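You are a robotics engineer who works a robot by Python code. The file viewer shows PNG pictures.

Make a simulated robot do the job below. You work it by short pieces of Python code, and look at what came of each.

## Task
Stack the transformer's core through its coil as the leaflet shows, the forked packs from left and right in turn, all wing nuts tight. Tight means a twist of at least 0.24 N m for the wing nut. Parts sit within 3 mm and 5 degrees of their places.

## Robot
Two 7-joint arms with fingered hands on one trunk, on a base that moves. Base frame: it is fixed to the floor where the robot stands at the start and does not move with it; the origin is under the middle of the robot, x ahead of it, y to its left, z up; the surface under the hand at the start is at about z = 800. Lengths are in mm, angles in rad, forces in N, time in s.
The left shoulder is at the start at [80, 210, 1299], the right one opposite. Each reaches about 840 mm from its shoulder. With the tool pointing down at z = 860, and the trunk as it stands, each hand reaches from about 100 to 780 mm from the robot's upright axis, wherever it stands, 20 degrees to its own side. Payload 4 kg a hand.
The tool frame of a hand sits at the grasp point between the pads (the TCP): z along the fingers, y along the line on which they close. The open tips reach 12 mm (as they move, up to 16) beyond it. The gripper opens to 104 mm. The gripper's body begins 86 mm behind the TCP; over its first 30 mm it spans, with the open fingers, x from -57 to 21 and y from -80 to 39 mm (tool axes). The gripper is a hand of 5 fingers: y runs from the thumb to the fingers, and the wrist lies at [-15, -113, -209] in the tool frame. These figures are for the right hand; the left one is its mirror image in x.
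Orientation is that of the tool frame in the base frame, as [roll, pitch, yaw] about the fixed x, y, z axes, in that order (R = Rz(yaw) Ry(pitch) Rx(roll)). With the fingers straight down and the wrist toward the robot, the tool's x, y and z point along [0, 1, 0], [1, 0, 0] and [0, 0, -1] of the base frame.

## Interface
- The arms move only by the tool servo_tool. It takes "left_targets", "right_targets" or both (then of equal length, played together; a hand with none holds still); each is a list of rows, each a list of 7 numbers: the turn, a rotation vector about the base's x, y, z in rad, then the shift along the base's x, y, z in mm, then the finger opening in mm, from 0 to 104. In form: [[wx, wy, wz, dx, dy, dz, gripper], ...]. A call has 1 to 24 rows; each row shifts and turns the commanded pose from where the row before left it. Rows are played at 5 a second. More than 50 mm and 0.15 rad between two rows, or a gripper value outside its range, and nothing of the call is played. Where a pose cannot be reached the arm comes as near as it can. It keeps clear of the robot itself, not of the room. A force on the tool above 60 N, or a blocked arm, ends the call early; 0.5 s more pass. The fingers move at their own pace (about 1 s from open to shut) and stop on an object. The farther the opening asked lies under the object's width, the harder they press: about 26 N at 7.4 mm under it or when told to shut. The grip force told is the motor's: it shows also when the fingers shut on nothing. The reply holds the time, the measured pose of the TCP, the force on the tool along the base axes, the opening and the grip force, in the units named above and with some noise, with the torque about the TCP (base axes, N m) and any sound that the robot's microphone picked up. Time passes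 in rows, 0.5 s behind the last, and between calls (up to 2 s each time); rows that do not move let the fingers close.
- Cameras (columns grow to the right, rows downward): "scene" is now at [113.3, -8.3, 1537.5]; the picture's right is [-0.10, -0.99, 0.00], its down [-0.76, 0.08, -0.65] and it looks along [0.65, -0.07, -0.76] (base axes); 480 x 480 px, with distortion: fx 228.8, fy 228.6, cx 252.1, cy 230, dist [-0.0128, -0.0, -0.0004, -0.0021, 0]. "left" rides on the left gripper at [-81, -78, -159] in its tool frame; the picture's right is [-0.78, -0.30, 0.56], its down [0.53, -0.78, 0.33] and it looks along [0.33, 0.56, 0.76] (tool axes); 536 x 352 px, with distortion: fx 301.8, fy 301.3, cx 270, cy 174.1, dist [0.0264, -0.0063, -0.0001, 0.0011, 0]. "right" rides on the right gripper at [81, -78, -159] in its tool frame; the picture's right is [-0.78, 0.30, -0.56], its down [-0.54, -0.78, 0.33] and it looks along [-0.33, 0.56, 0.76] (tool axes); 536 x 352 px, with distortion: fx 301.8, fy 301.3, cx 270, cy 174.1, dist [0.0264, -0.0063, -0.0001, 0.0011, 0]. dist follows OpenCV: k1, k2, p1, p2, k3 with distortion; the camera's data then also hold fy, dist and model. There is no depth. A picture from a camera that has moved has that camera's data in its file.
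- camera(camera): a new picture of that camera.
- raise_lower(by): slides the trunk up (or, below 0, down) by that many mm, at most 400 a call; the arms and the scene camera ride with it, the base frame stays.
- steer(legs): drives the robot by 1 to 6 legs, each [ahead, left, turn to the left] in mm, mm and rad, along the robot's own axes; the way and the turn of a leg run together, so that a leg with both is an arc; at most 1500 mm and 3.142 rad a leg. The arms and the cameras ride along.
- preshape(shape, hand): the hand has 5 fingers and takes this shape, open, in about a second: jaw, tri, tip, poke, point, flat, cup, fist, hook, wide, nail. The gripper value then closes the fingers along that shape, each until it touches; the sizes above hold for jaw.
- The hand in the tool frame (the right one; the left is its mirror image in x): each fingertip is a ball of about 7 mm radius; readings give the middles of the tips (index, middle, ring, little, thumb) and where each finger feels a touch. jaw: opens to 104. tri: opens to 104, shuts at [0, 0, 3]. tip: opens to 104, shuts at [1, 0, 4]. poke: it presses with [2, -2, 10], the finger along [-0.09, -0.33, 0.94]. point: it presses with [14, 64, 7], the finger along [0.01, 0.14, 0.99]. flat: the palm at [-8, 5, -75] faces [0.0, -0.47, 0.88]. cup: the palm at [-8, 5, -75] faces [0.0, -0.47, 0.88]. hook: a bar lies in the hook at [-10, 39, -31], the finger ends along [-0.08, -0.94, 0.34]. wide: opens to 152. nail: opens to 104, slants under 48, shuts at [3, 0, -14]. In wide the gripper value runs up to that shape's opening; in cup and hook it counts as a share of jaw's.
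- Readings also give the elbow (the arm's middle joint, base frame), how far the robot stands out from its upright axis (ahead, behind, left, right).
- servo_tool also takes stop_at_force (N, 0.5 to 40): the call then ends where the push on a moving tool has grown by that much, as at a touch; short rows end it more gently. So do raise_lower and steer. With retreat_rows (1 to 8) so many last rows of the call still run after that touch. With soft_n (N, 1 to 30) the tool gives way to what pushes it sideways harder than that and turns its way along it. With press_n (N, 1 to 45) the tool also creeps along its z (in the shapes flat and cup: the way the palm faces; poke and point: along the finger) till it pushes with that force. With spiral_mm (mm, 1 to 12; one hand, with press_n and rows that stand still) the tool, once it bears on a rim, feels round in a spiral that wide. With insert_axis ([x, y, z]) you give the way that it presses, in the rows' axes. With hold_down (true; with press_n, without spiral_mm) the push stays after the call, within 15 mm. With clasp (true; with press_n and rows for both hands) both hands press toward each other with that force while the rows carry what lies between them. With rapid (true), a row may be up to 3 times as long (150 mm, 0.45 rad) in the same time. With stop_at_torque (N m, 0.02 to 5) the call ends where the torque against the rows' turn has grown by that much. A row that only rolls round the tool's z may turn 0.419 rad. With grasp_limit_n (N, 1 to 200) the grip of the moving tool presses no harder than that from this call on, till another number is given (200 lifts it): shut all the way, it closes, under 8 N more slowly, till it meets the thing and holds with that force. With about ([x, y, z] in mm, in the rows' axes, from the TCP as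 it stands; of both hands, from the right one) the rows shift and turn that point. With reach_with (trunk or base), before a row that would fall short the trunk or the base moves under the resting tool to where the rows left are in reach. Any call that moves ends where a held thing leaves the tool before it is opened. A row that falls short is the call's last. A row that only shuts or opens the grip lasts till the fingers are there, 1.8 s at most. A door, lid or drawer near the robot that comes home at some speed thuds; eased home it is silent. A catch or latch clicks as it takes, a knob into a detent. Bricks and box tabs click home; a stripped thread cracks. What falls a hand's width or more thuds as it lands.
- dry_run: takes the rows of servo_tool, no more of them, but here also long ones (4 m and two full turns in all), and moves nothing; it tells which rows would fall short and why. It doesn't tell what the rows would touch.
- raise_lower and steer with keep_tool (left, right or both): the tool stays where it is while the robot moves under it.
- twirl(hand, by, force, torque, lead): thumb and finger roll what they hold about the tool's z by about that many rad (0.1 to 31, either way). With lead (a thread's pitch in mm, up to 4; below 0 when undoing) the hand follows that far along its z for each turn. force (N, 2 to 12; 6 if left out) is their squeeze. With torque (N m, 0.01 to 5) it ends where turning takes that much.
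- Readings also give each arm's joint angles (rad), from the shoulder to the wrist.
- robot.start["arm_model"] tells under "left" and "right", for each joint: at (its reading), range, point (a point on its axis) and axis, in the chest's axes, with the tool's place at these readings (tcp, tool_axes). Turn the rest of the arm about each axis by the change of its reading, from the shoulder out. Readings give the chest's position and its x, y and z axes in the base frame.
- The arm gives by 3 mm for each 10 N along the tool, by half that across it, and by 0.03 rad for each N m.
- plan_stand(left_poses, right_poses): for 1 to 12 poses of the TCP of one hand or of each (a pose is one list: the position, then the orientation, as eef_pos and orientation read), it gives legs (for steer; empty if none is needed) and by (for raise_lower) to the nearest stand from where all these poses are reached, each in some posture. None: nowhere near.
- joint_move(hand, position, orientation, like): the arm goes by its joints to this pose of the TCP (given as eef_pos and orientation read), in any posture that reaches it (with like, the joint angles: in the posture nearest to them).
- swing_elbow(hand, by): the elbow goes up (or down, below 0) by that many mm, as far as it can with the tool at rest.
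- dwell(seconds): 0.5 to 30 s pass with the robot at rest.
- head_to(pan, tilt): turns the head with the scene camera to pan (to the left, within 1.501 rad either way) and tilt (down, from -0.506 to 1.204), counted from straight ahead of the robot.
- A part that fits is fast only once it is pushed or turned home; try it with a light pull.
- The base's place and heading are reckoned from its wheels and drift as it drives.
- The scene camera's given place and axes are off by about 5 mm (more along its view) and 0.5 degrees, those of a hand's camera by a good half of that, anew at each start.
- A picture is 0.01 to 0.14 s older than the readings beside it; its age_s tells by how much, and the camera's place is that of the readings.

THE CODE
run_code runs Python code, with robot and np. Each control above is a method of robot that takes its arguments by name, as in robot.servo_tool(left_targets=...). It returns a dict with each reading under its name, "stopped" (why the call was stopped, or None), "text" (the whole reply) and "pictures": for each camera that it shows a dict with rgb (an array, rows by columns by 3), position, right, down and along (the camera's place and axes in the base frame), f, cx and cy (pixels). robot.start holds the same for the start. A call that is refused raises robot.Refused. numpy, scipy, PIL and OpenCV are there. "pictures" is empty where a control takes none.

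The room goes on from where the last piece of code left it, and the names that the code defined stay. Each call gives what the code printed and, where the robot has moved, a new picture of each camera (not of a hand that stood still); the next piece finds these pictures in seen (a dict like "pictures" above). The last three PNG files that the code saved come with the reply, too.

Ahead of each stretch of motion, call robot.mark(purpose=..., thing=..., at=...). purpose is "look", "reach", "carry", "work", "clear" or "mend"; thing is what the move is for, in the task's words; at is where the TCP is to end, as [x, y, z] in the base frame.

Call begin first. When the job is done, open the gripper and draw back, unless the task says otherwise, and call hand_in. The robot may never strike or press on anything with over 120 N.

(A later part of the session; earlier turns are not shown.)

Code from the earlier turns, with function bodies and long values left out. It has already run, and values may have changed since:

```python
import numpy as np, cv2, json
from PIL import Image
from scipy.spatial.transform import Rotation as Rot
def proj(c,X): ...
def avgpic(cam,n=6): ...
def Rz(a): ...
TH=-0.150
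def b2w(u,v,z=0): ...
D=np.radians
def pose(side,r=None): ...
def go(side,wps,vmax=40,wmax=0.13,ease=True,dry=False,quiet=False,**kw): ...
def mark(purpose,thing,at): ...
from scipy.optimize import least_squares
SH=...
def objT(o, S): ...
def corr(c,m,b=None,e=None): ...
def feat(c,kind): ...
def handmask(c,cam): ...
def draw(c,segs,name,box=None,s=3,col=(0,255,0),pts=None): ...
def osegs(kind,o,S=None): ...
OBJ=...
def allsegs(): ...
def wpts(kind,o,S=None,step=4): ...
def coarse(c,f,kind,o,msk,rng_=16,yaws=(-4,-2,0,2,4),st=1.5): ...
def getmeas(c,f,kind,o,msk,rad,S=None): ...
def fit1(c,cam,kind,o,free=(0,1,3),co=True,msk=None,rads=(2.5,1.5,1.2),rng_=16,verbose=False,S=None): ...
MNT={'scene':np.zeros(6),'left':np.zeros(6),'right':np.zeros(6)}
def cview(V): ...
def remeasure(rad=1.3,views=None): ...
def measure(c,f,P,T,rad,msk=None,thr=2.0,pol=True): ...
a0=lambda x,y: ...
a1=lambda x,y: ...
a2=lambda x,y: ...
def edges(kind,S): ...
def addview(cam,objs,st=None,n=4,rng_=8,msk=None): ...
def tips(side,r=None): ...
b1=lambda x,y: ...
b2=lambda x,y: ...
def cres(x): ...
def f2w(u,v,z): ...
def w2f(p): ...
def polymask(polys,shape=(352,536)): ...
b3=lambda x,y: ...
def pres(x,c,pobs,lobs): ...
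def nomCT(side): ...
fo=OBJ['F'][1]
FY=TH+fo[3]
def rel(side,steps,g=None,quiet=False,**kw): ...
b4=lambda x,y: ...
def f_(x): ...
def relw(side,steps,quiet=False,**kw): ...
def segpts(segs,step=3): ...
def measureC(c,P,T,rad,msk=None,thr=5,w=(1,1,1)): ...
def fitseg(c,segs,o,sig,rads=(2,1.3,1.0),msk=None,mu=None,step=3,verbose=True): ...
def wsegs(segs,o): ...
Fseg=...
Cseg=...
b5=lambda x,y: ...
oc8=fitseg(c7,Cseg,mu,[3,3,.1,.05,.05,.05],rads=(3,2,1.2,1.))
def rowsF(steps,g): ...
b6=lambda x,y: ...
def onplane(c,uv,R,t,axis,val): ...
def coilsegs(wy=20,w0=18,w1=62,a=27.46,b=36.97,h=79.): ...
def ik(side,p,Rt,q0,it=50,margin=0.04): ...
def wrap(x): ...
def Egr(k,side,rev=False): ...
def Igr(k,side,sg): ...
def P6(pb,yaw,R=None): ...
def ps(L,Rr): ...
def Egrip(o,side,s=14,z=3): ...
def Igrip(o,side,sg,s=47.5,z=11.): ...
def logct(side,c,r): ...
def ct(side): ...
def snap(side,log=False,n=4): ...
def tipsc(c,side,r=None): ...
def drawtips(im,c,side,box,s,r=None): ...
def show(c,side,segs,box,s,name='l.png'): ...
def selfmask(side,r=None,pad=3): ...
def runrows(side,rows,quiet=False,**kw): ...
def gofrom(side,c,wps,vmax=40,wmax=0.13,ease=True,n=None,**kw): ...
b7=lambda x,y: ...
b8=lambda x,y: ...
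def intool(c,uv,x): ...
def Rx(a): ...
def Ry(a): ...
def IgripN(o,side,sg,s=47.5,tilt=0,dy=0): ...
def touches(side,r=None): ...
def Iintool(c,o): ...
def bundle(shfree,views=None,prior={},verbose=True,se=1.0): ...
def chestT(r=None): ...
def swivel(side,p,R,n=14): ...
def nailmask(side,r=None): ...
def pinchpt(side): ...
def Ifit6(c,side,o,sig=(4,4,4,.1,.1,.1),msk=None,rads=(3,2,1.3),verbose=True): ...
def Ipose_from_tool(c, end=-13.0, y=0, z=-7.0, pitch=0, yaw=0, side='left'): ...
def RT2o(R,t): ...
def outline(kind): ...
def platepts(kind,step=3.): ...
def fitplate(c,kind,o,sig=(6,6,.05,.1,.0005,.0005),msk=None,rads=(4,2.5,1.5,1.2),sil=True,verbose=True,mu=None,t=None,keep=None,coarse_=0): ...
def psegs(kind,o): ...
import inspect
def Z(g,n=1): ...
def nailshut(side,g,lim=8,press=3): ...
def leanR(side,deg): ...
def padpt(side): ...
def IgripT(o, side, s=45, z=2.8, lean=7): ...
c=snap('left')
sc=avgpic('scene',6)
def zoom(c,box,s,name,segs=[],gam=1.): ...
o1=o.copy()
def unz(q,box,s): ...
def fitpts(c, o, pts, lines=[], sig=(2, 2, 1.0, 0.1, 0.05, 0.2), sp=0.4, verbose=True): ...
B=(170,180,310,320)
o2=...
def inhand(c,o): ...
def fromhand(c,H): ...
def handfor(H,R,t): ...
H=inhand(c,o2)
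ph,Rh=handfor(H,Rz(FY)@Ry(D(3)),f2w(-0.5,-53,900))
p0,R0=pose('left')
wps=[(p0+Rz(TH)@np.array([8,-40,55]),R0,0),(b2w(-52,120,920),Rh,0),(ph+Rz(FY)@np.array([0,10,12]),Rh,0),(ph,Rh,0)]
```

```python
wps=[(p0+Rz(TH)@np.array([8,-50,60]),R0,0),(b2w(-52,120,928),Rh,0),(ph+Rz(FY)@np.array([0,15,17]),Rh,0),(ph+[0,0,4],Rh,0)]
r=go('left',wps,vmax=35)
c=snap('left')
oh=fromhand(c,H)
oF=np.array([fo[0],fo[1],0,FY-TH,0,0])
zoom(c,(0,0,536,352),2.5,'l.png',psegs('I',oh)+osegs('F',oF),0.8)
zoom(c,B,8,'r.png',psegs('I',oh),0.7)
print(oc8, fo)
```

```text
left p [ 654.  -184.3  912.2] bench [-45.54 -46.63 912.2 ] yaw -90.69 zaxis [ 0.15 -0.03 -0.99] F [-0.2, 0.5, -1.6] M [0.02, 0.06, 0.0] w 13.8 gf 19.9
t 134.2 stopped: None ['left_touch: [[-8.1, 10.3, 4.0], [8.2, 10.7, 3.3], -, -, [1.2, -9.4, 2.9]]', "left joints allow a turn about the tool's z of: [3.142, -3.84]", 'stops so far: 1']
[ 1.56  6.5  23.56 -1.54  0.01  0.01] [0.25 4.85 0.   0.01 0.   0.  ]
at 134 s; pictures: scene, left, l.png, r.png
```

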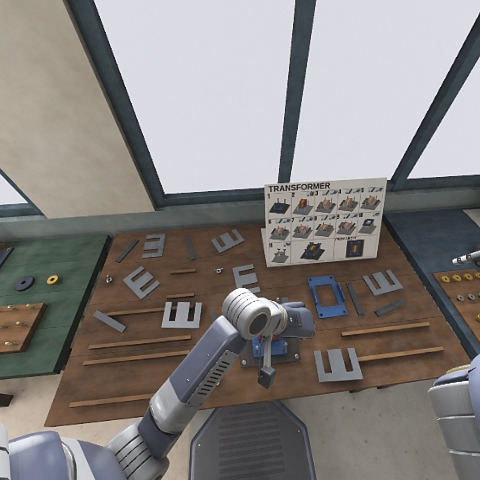

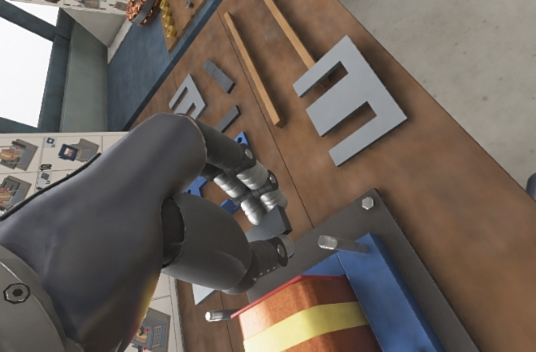

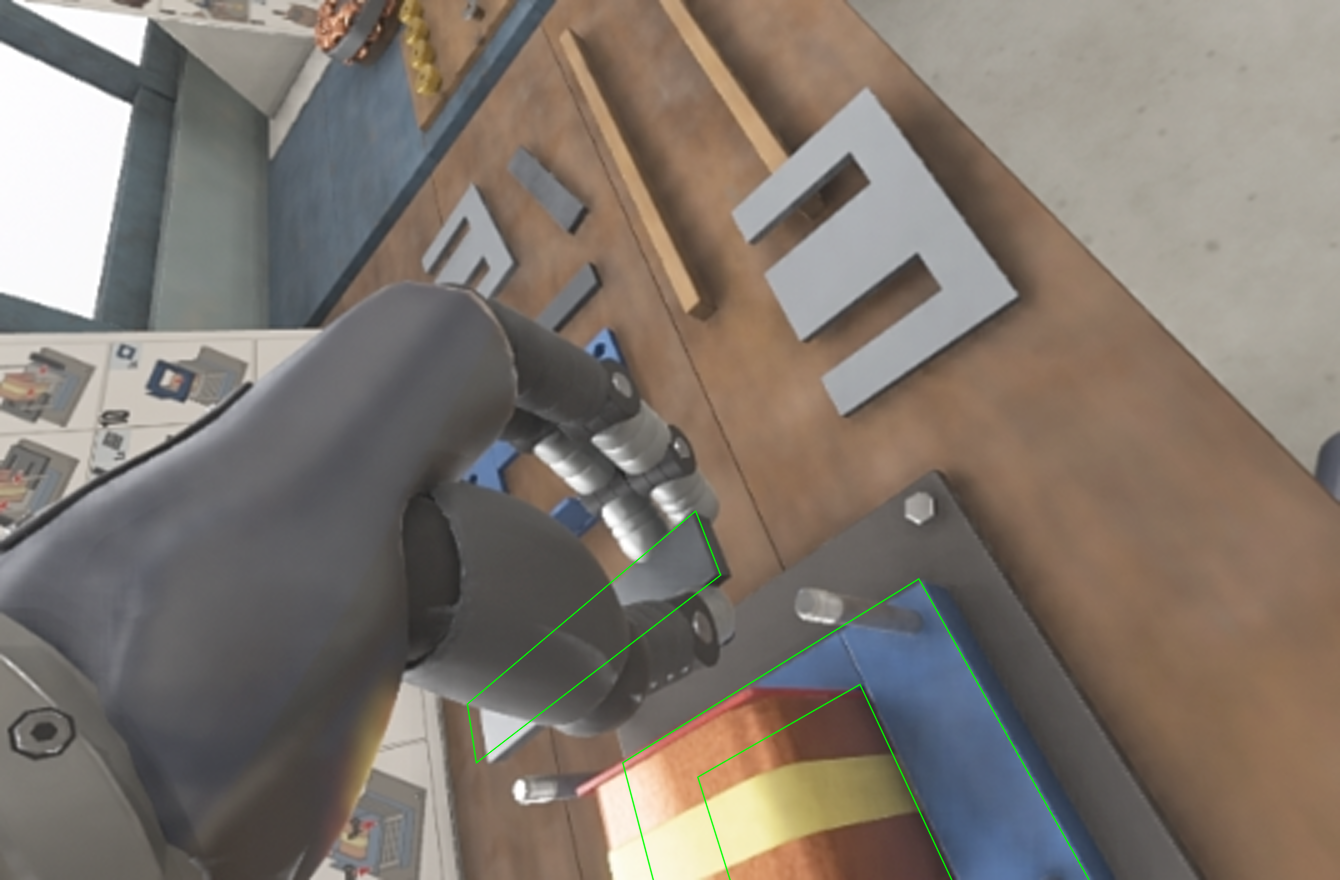

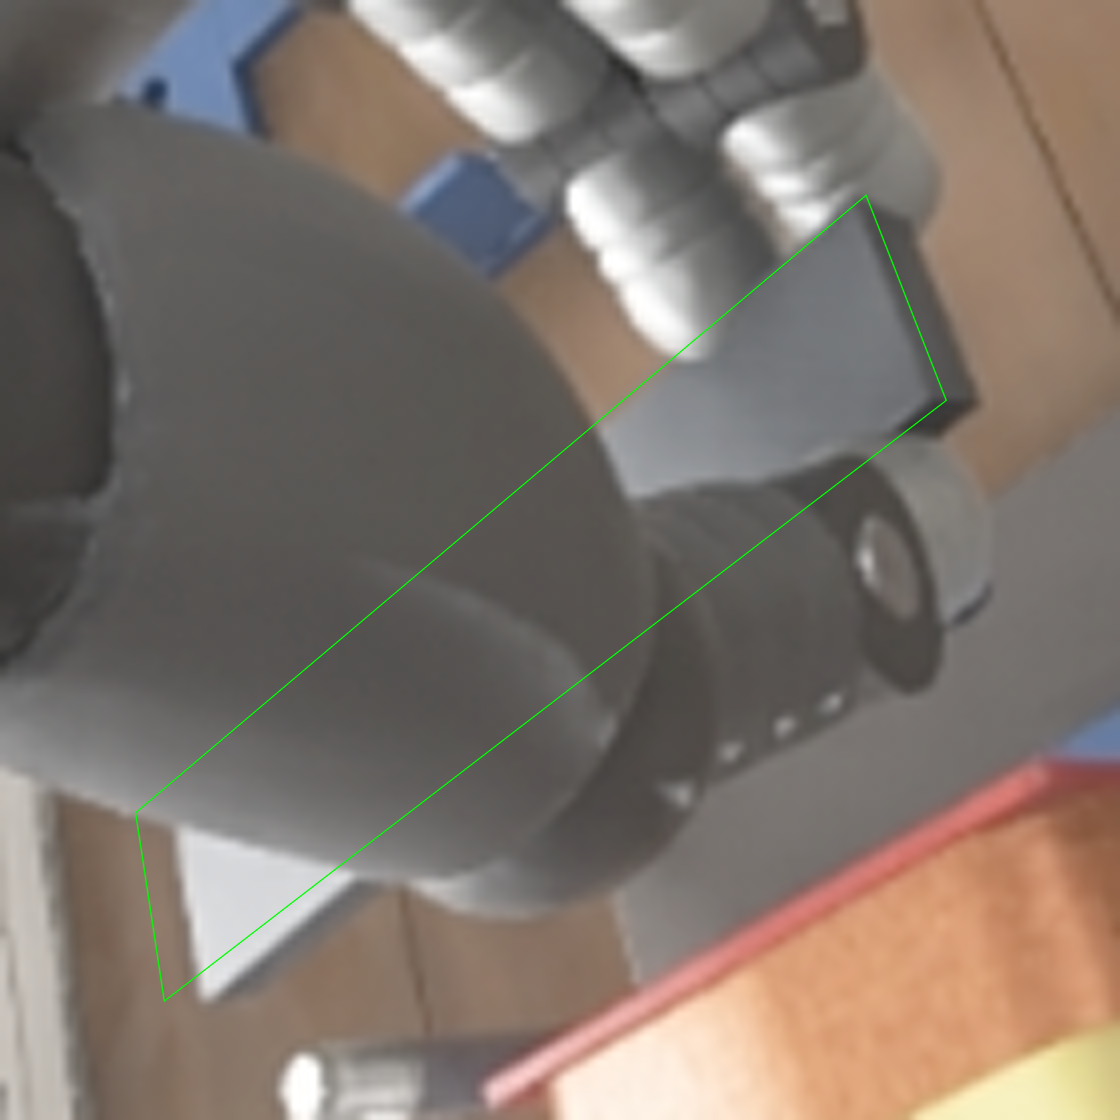

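```python
o3=fitpts(c,oh,[((-57,-9.5,5),unz((862,198),B,8)),((-57,9.5,5),unz((942,397),B,8)),((57,9.5,5),unz((202,1000),B,8))],[((57,9.5,5),(57,-9.5,5),unz((177,832),B,8)),((-57,-9.5,5),(0,-9.5,5),unz((606,428),B,8))],sig=(1,1,1,.05,.05,.2))
print(np.round(Iintool(c,o3),1))
FZ=25.3; STUD=dict(u=63.,v=38.,r=4.,top=85.)
def studsegs(cam_local,z0,z1=None,which=None):
    z1=z1 or STUD['top']; out=[]
    for su in (-1,1):
        for sv in (-1,1):
            if which and (su,sv) not in which: continue
            C=np.array([su*STUD['u'],sv*STUD['v']]); d=C-cam_local[:2]; d/=np.linalg.norm(d); n=np.array([-d[1],d[0]])*STUD['r']
            for k in (-1,1): out.append(((*(C+k*n),z0),(*(C+k*n),z1)))
    return out
def circ(C,r,n=12): 
    a=np.linspace(0,2*np.pi,n+1); P=[(C[0]+r*np.cos(x),C[1]+r*np.sin(x),C[2]) for x in a]; return list(zip(P[:-1],P[1:]))
def rect(hx,hy,z,cx=0,cy=0): 
    P=[(cx-hx,cy-hy,z),(cx+hx,cy-hy,z),(cx+hx,cy+hy,z),(cx-hx,cy+hy,z)]; return [(P[i],P[(i+1)%4]) for i in range(4)]
def camlocal(c,o): R,t=objT(o,SH); return R.T@(c['position']-t)
def framedraw(c,o,z0=FZ):
    s=rect(72.3,47.5,FZ)+rect(90,85,8)+studsegs(camlocal(c,o),z0)
    for su in (-1,1):
        for sv in (-1,1): s+=circ((su*STUD['u'],sv*STUD['v'],STUD['top']),STUD['r'])
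    return wsegs(s,o)
zoom(c,(190,170,480,352),4.5,'l.png',psegs('I',o3)+framedraw(c,oF),0.8)
```

```text
fit [ -1.67 -48.97 101.36] [0.38 0.55 5.45] res [ 0.1 -0.4 -0.1  0.4 -0.   0.1  0.1 -0.2]
[[-13.1  -8.9   3.6]
 [-12.9  10.1   3.9]
 [ 97.4 -10.9  31.4]
 [ 97.7   8.1  31.7]]
at 134 s; pictures: l.png
```

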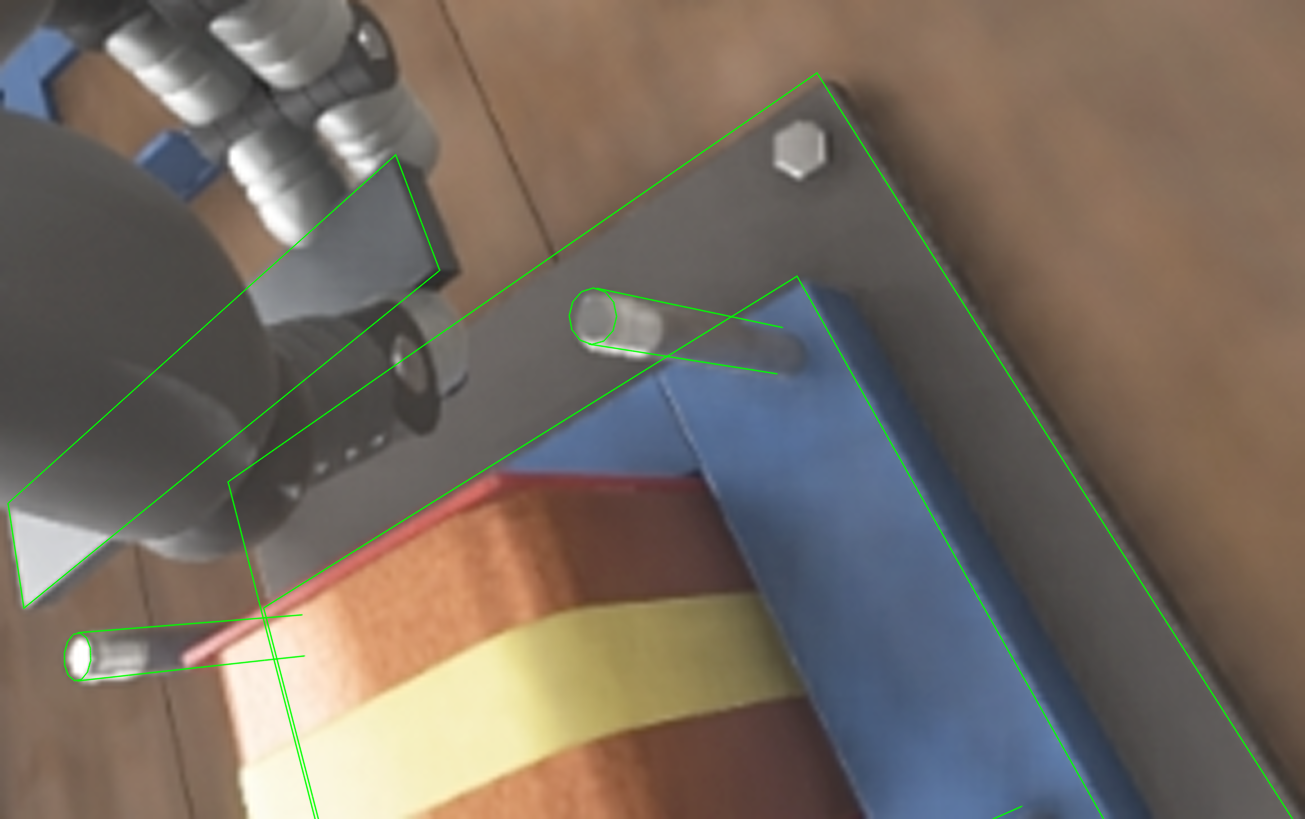

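```python
def hidden(P,cam,boxes,eps=.3):
    d=cam-P; out=np.zeros(len(P),bool)
    for lo,hi in boxes:
        lo=np.array(lo)+eps; hi=np.array(hi)-eps
        with np.errstate(divide='ignore',invalid='ignore'):
            t0=(lo-P)/d; t1=(hi-P)/d
        tn=np.minimum(t0,t1).max(1); tf=np.maximum(t0,t1).min(1)
        out|=(tf>np.maximum(tn,0))&(tn<1)
    return out
FD=dict(fx=72.3,fy=47.5,fz=25.3,px=90.,py=85.,pz=8.)
NL=0   # whole layers on the stack
def fboxes(nl=None,extra=[]):
    nl=NL if nl is None else nl
    b=[((-FD['fx'],-FD['fy'],FD['pz']),(FD['fx'],FD['fy'],FD['fz'])),((-FD['px'],-FD['py'],0),(FD['px'],FD['py'],FD['pz'])),((-39.5,-29,7),(38,30,88))]
    if nl: b.append(((-59,-49.5,FD['fz']-1),(59,49.5,FD['fz']+5*nl+1)))
    return b+list(extra)
def framepts(c,o,nl=None,extra=[],base=True):
    cam=camlocal(c,o)
    def short(ss,k=3):
        out=[]
        for A,B_ in ss:
            A=np.array(A,float);B_=np.array(B_,float);d=(B_-A)/np.linalg.norm(B_-A); out.append((A+k*d,B_-k*d))
        return out
    segs=short(rect(FD['fx'],FD['fy'],FD['fz']))+(short(rect(FD['px'],FD['py'],FD['pz'])) if base else [])
    P,T=segpts(segs,3)
    sb=[((su*STUD['u']-5.5,sv*STUD['v']-5.5,FD['fz']),(su*STUD['u']+5.5,sv*STUD['v']+5.5,STUD['top']+1)) for su in (-1,1) for sv in (-1,1)]
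    k=~hidden(P,cam,fboxes(nl,extra)+sb); P,T=P[k],T[k]
    P2,T2=segpts(studsegs(cam,FD['fz']+3,STUD['top']-2),2.5)
    k=~hidden(P2,cam,fboxes(nl,extra))
    return np.r_[P,P2[k]],np.r_[T,T2[k]]
def fitframe(c,o,msk=None,nl=None,extra=[],sig=(3,3,1.5,.01,.003,.003),rads=(3,2,1.3,1.0),verbose=True,name=None,box=None,s=3,segs=[]):
    o=np.array(o,float); mu=o.copy(); sig=np.array(sig,float)
    P,T=framepts(c,o,nl,extra)
    R,t=objT(o,SH); front=((P@R.T+t-c['position'])@c['along'])>20; P,T=P[front],T[front]
    for rad in rads:
        R,t=objT(o,SH); i,m,n=measureC(c,P@R.T+t,T@R.T,rad,msk)
        def res(x):
            R,t=objT(x,SH); r=((proj(c,P[i]@R.T+t)-m)*n).sum(1); s_=0.3 if rad<2 else .8
            return np.r_[np.sign(r)*s_*np.sqrt(np.log1p((r/s_)**2))/0.5,(x-mu)/sig]
        sol=least_squares(res,o,x_scale=[1,1,1,.01,.01,.01]); o=sol.x
    sd=np.sqrt(np.diag(np.linalg.inv(sol.jac.T@sol.jac)))
    if verbose: print('frame',o[:3],np.degrees(o[3:]),'n',len(i),'/',len(P),'med',(np.median(np.abs(sol.fun[:-6]))*.5).round(2),'sd',sd[:3],np.degrees(sd[3:]))
    if name:
        R,t=objT(o,SH); im=draw(c,framedraw(c,o)+list(segs),None,box,s); x0,y0=box[:2] if box else (0,0)
        for q in m:
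            q=(q-[x0,y0]+.5)*s-.5; cv2.circle(im,(int(round(q[0])),int(round(q[1]))),2,(255,0,255),-1)
        Image.fromarray(im).save(name)
    return o
oF0=oF.copy()
oFc=fitframe(c,oF0,selfmask('left'),name='l.png',box=(190,170,480,352),s=4.5)
def relF(o,oFc):
    R,t=objT(o,SH); RF,tF=objT(oFc,SH); Rr=RF.T@R
    return np.r_[RF.T@(t-tF),np.degrees(Rot.from_matrix(Rr).as_euler('xyz'))[::-1]]
print(relF(o3,oFc))
```

```text
frame [-0.43  5.89 -1.25] [0.29 0.09 0.1 ] n 162 / 422 med 0.19 sd [0.18 0.21 0.64] [0.07 0.12 0.14]
[ -1.7  -54.69 102.69   0.12   5.34   0.46]
at 134 s; pictures: l.png
```

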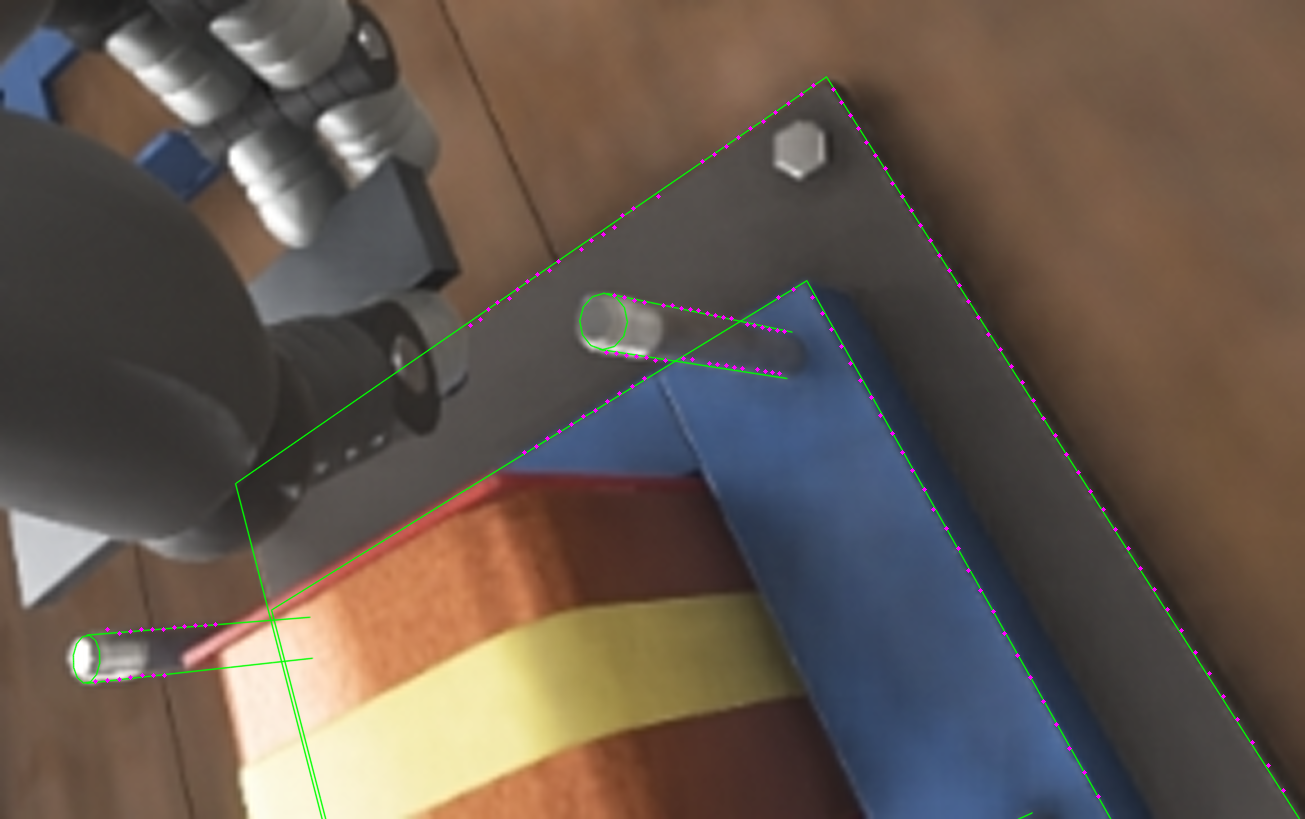

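```python
def Fpose(oFc,u,v,z,yaw=0,pitch=0,roll=0):
    RF,tF=objT(oFc,SH); return RF@Rz(D(yaw))@Ry(D(pitch))@Rx(D(roll)), RF@np.array([u,v,z])+tF
H=inhand(c,o3)
ph,Rh=handfor(H,*Fpose(oFc,-0.3,-51,34.5,0,2.7))
ph1,_=handfor(H,*Fpose(oFc,-0.3,-51,92,0,2.7))
r=gofrom('left',c,[(ph1,Rh,0),(ph,Rh,0)],vmax=8,stop_at_force=3)
c=snap('left')
oh=fromhand(c,H)
oFc=fitframe(c,oF0,selfmask('left'),name='l.png',box=(150,60,480,352),s=4,segs=psegs('I',oh))
zoom(c,B,8,'r.png',psegs('I',oh),0.7)
print(relF(oh,oFc))
```

```text
left p [ 656.  -181.6  842.4] bench [-43.97 -43.66 842.4 ] yaw -90.68 zaxis [ 0.19 -0.05 -0.98] F [0.3, 0.2, -0.6] M [0.01, 0.06, -0.02] w 13.9 gf 20.5
t 137.5 stopped: None ['left_touch: [[-9.6, 9.6, 2.6], [8.7, 10.2, 3.8], -, -, [0.0, -8.3, 3.2]]', "left joints allow a turn about the tool's z of: [2.967, -3.665]", 'stops so far: 1']
frame [ 0.19  6.72 -0.07] [0.66 0.3  0.03] n 103 / 388 med 0.17 sd [0.22 0.3  0.59] [0.1  0.13 0.16]
[  1.   -50.93  34.13  -0.23   2.69  -0.25]
at 137 s; pictures: scene, left, l.png, r.png
```

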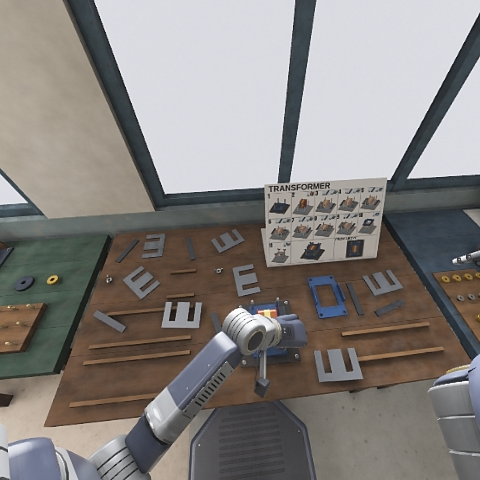

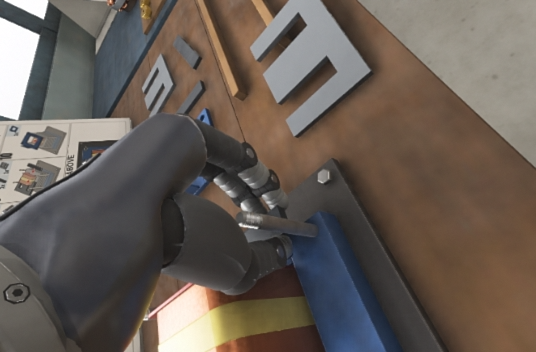

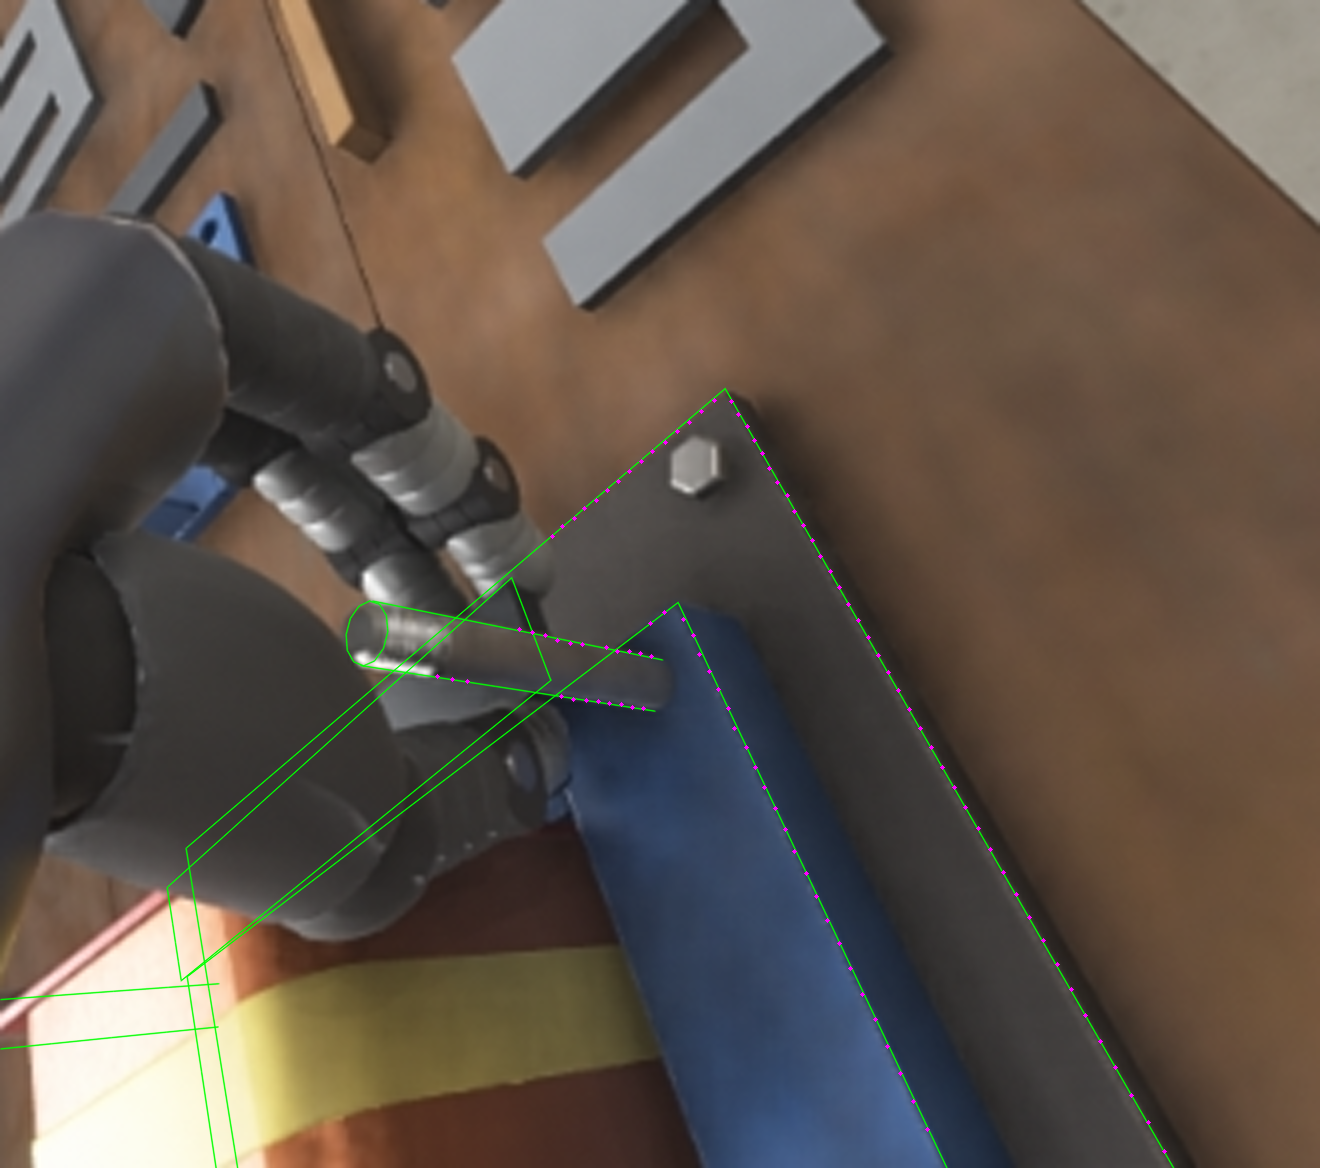

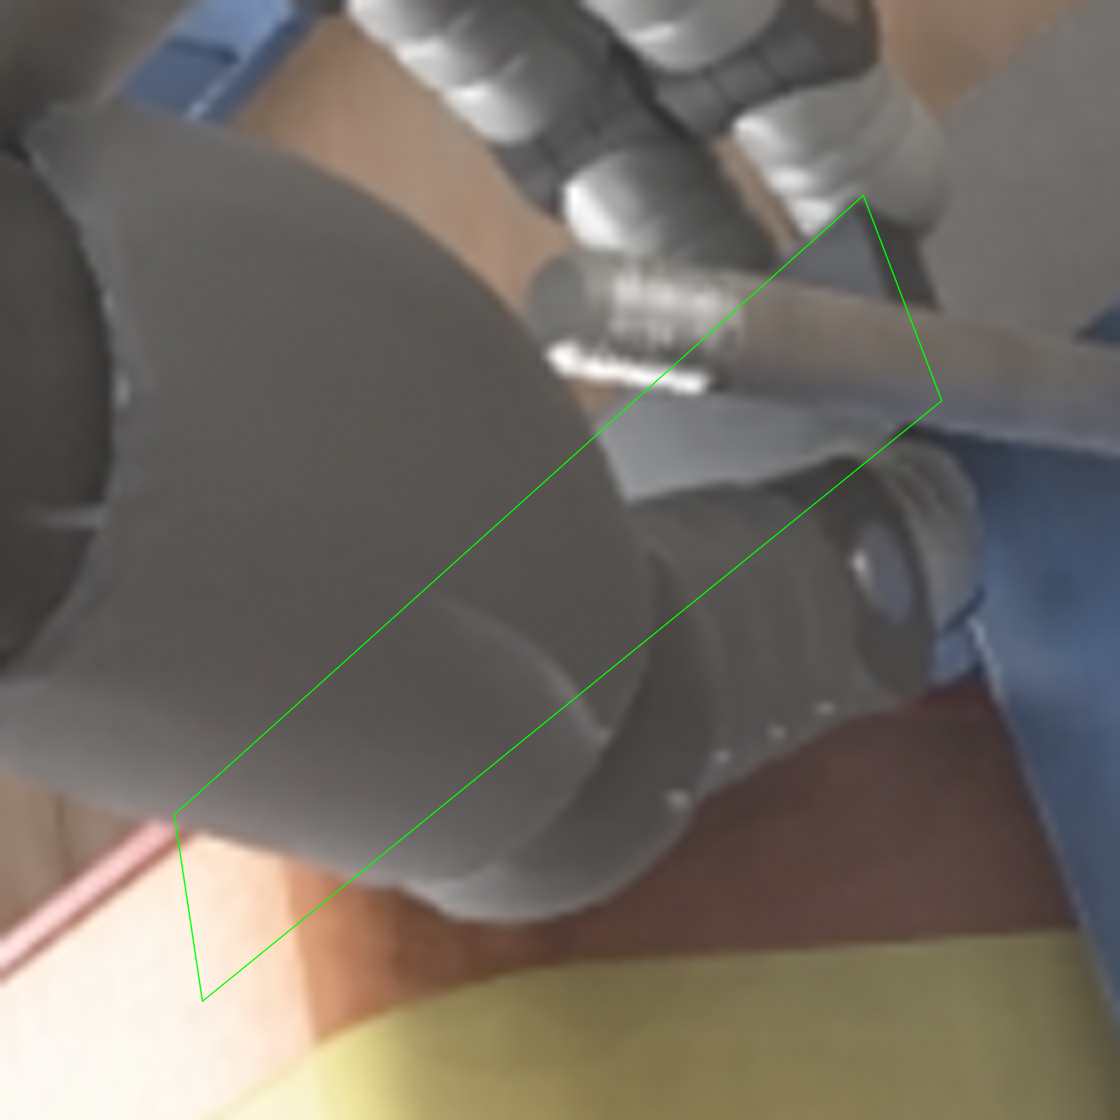

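```python
r=relw('left',[(-1.5,2,0),(0,3.5,0),(0,3,0),(0,2,-1),(0,0,-2.5),(0,0,-2),(0,0,-1.5)],stop_at_force=3)
print(r['left_fingertips'])
c=snap('left')
oh=fromhand(c,H)
oFc=fitframe(c,oF0,selfmask('left'),name='l.png',box=(150,60,480,352),s=4,segs=psegs('I',oh))
print(relF(oh,oFc))
sc=avgpic('scene',6)
Image.fromarray(draw(corr(sc,MNT['scene']),psegs('I',oh),None,(230,280,330,400),8)).save('s.png')
```

```text
left p [ 657.5 -170.9  841.2] bench [-44.08 -32.86 841.2 ] yaw -90.66 zaxis [ 0.19 -0.04 -0.98] F [-0.7, -0.7, -0.4] M [0.07, 0.01, 0.0] w 13.8 gf 19.9
t 139.4 stopped: stopped in row 7 (left hand): the force on the tool changed by as much as was asked; the commanded pose now lies on the row's line, as far along as the tool got ['left_touch: [[-8.6, 10.0, 3.3], [9.2, 10.7, 4.2], [26.7, -9.1, -47.3], -, [-0.3, -9.0, 3.9]]', "left joints allow a turn about the tool's z of: [2.967, -3.665]", 'stops so far: 1', "stopped in row 7 (left hand): the force on the tool changed by as much as was asked; the commanded pose now lies on the row's line, as far along as the tool got"]
[[-9.1, 14.5, 2.4], [8.8, 14.5, 4.4], [25.1, -3.6, -64.7], [36.8, -5.7, -70.1], [-0.5, -13.1, 2.8]]
frame [ 1.1   6.56 -1.16] [0.68 0.2  0.15] n 114 / 382 med 0.2 sd [0.17 0.22 0.39] [0.1  0.13 0.16]
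[ -0.23 -40.5   32.41  -0.21   2.5   -0.02]
at 139 s; pictures: scene, left, l.png, s.png
```

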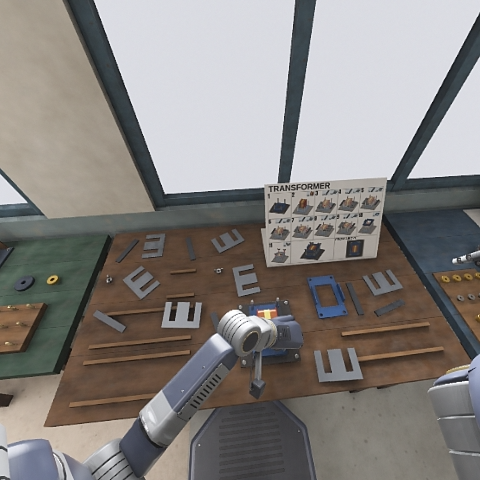

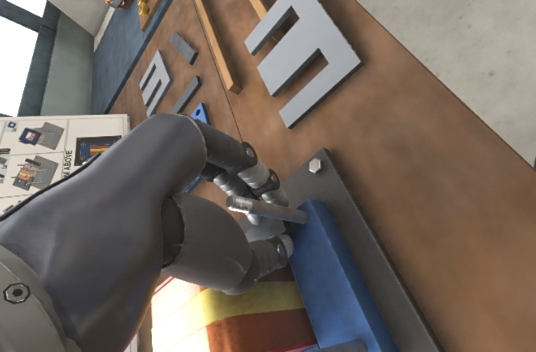

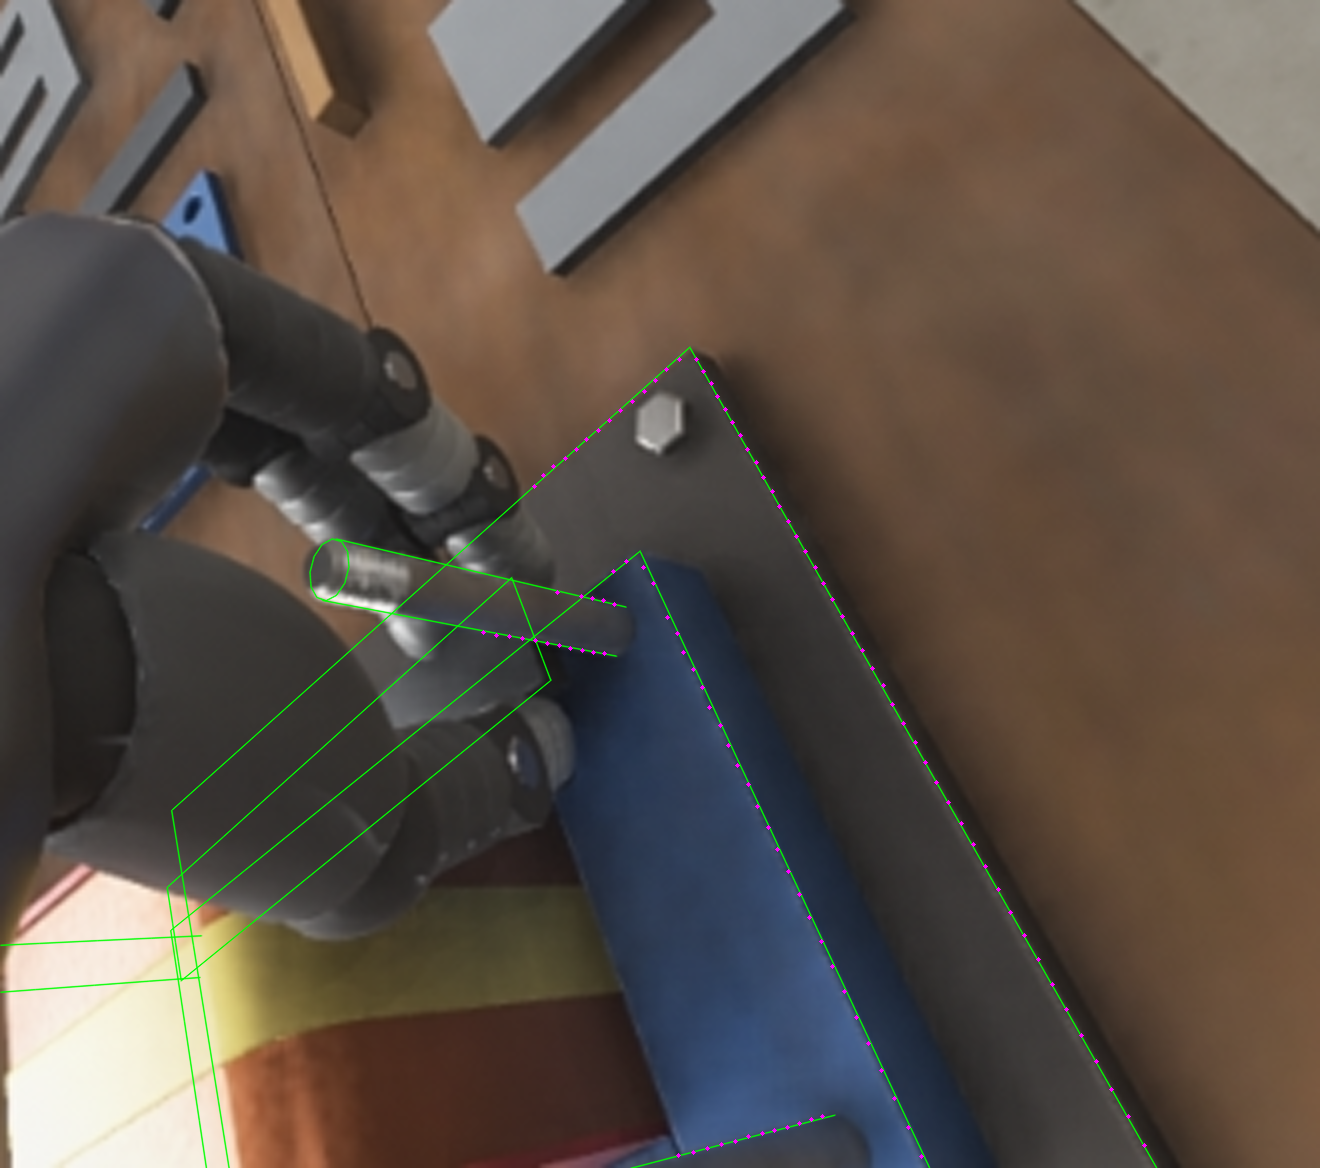

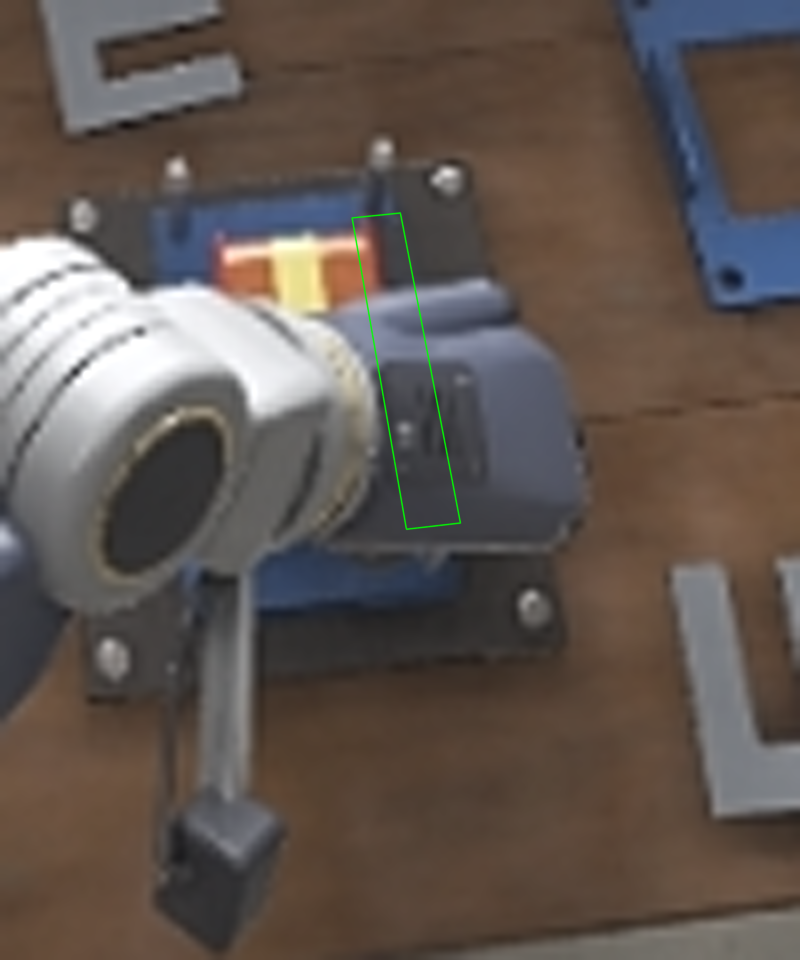

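```python
def boxsegs(lo,hi):
    x0,y0,z0=lo;x1,y1,z1=hi
    P=[(x0,y0),(x1,y0),(x1,y1),(x0,y1)]; s=[]
    for i in range(4):
        a,b=P[i],P[(i+1)%4]; s+=[((*a,z0),(*b,z0)),((*a,z1),(*b,z1)),((*a,z0),(*a,z1))]
    return s
zoom(c,(120,180,400,352),4.5,'l.png',wsegs(boxsegs((-37.9,-26.5,25),(36.1,28.5,86.5)),oFc),0.8)
zoom(corr(sc,MNT['scene']),(245,290,305,350),14,'s.png',[],0.6)
p,R=pose('left'); print(w2f(R@np.array([26.7,-9.1,-47.3])+p), w2f(c['hR']@np.array([26.7,-9.1,-47.3])+c['hp']))
```

```text
[-27.61 -27.96 892.73] [-27.14 -29.   891.56]
at 139 s; pictures: l.png, s.png
```

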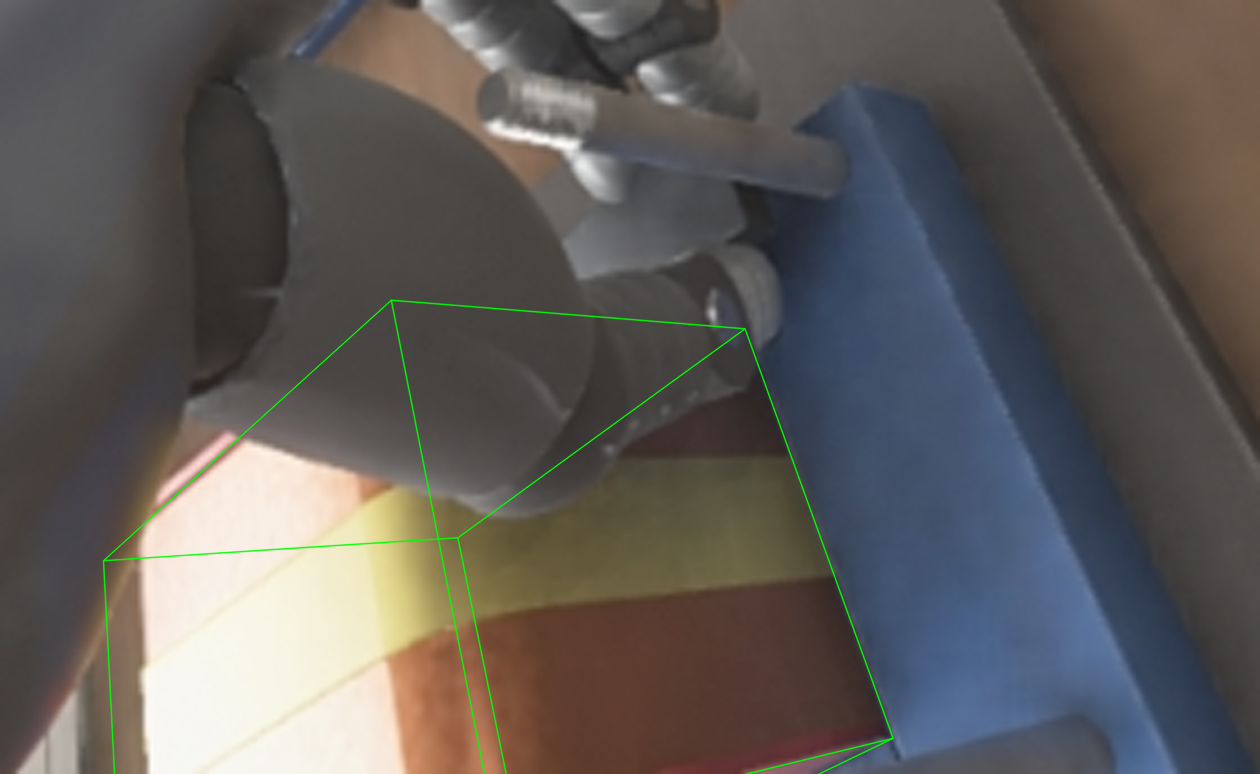

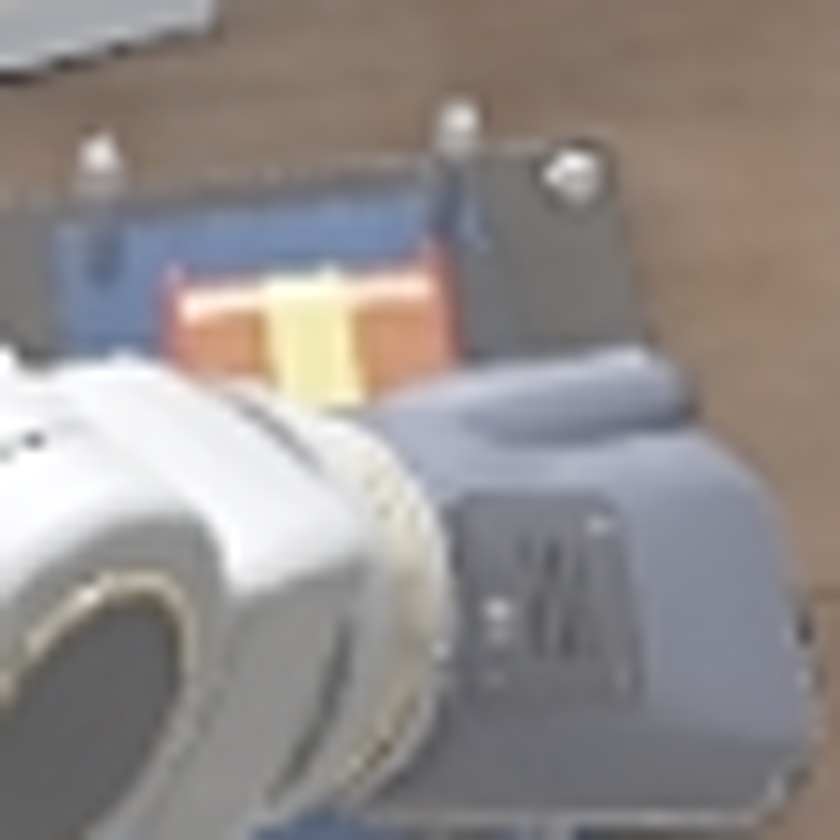

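```python
def scene(n=8): return corr(avgpic('scene',n),MNT['scene'])
scc=scene(12)
def zoom2(c,box,s,name,segs=[],gam=1.,lo=0,hi=255):
    cc=dict(c); a=np.clip((np.array(c['rgb'],float)-lo)/(hi-lo),0,1)**gam; cc['rgb']=(255*a).astype(np.uint8)
    Image.fromarray(np.hstack([draw(cc,[],None,box,s),draw(cc,segs,None,box,s)])).save(name)
zoom2(scc,(262,292,296,330),18,'s.png',psegs('I',oh)+framedraw(scc,oFc),1,30,120)
```

```text
at 139 s; pictures: s.png
```

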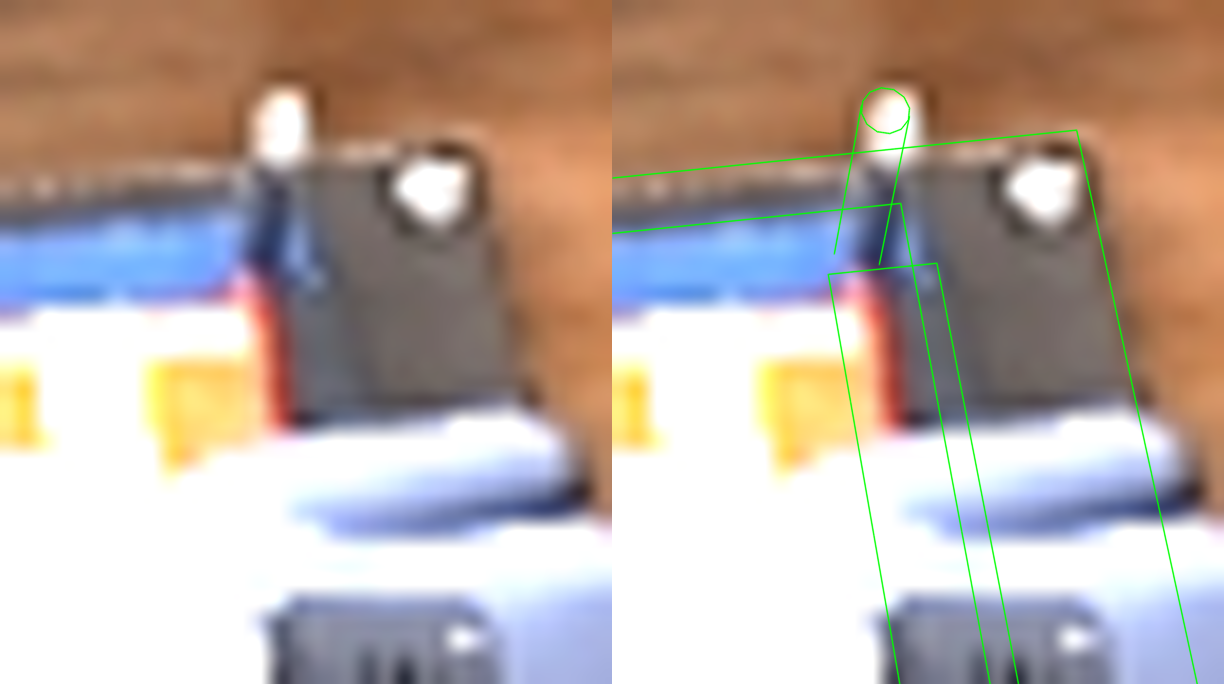

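```python
mark('clear','straight pack',f2w(-48,-45,915))
r=runrows('left',Z(27,2),quiet=True)
print(r['left_ft_force'],r['left_gripper_width']); touches('left')
r=relw('left',[(-0.5,-1,6),(-1,-4,12),(-1,-3,20),(0,0,22),(0,0,14)])
c=snap('left')
o=np.array([0.3,4.85-40.5,25.3,FY-TH,0,0])
oFc=fitframe(c,oF0,selfmask('left'),name='l.png',box=(150,130,480,352),s=4,segs=psegs('I',o))
scc=scene(8)
zoom2(scc,(250,292,310,370),10,'s.png',psegs('I',o),1,20,160)
```

```text
[0.4, -0.1, 0.1] 27.3
left p [ 653.8 -178.5  915.2] bench [-46.61 -40.92 915.2 ] yaw -90.63 zaxis [ 0.2  -0.05 -0.98] F [-0.2, 0.1, -0.1] M [-0.03, 0.0, 0.01] w 27.3 gf 0.0
t 142.5 stopped: None ["left joints allow a turn about the tool's z of: [3.316, -4.014]", 'stops so far: 1']
frame [ 1.03  5.91 -1.12] [0.39 0.12 0.17] n 159 / 425 med 0.19 sd [0.15 0.17 0.38] [0.08 0.11 0.13]
at 142 s; pictures: scene, left, l.png, s.png
```

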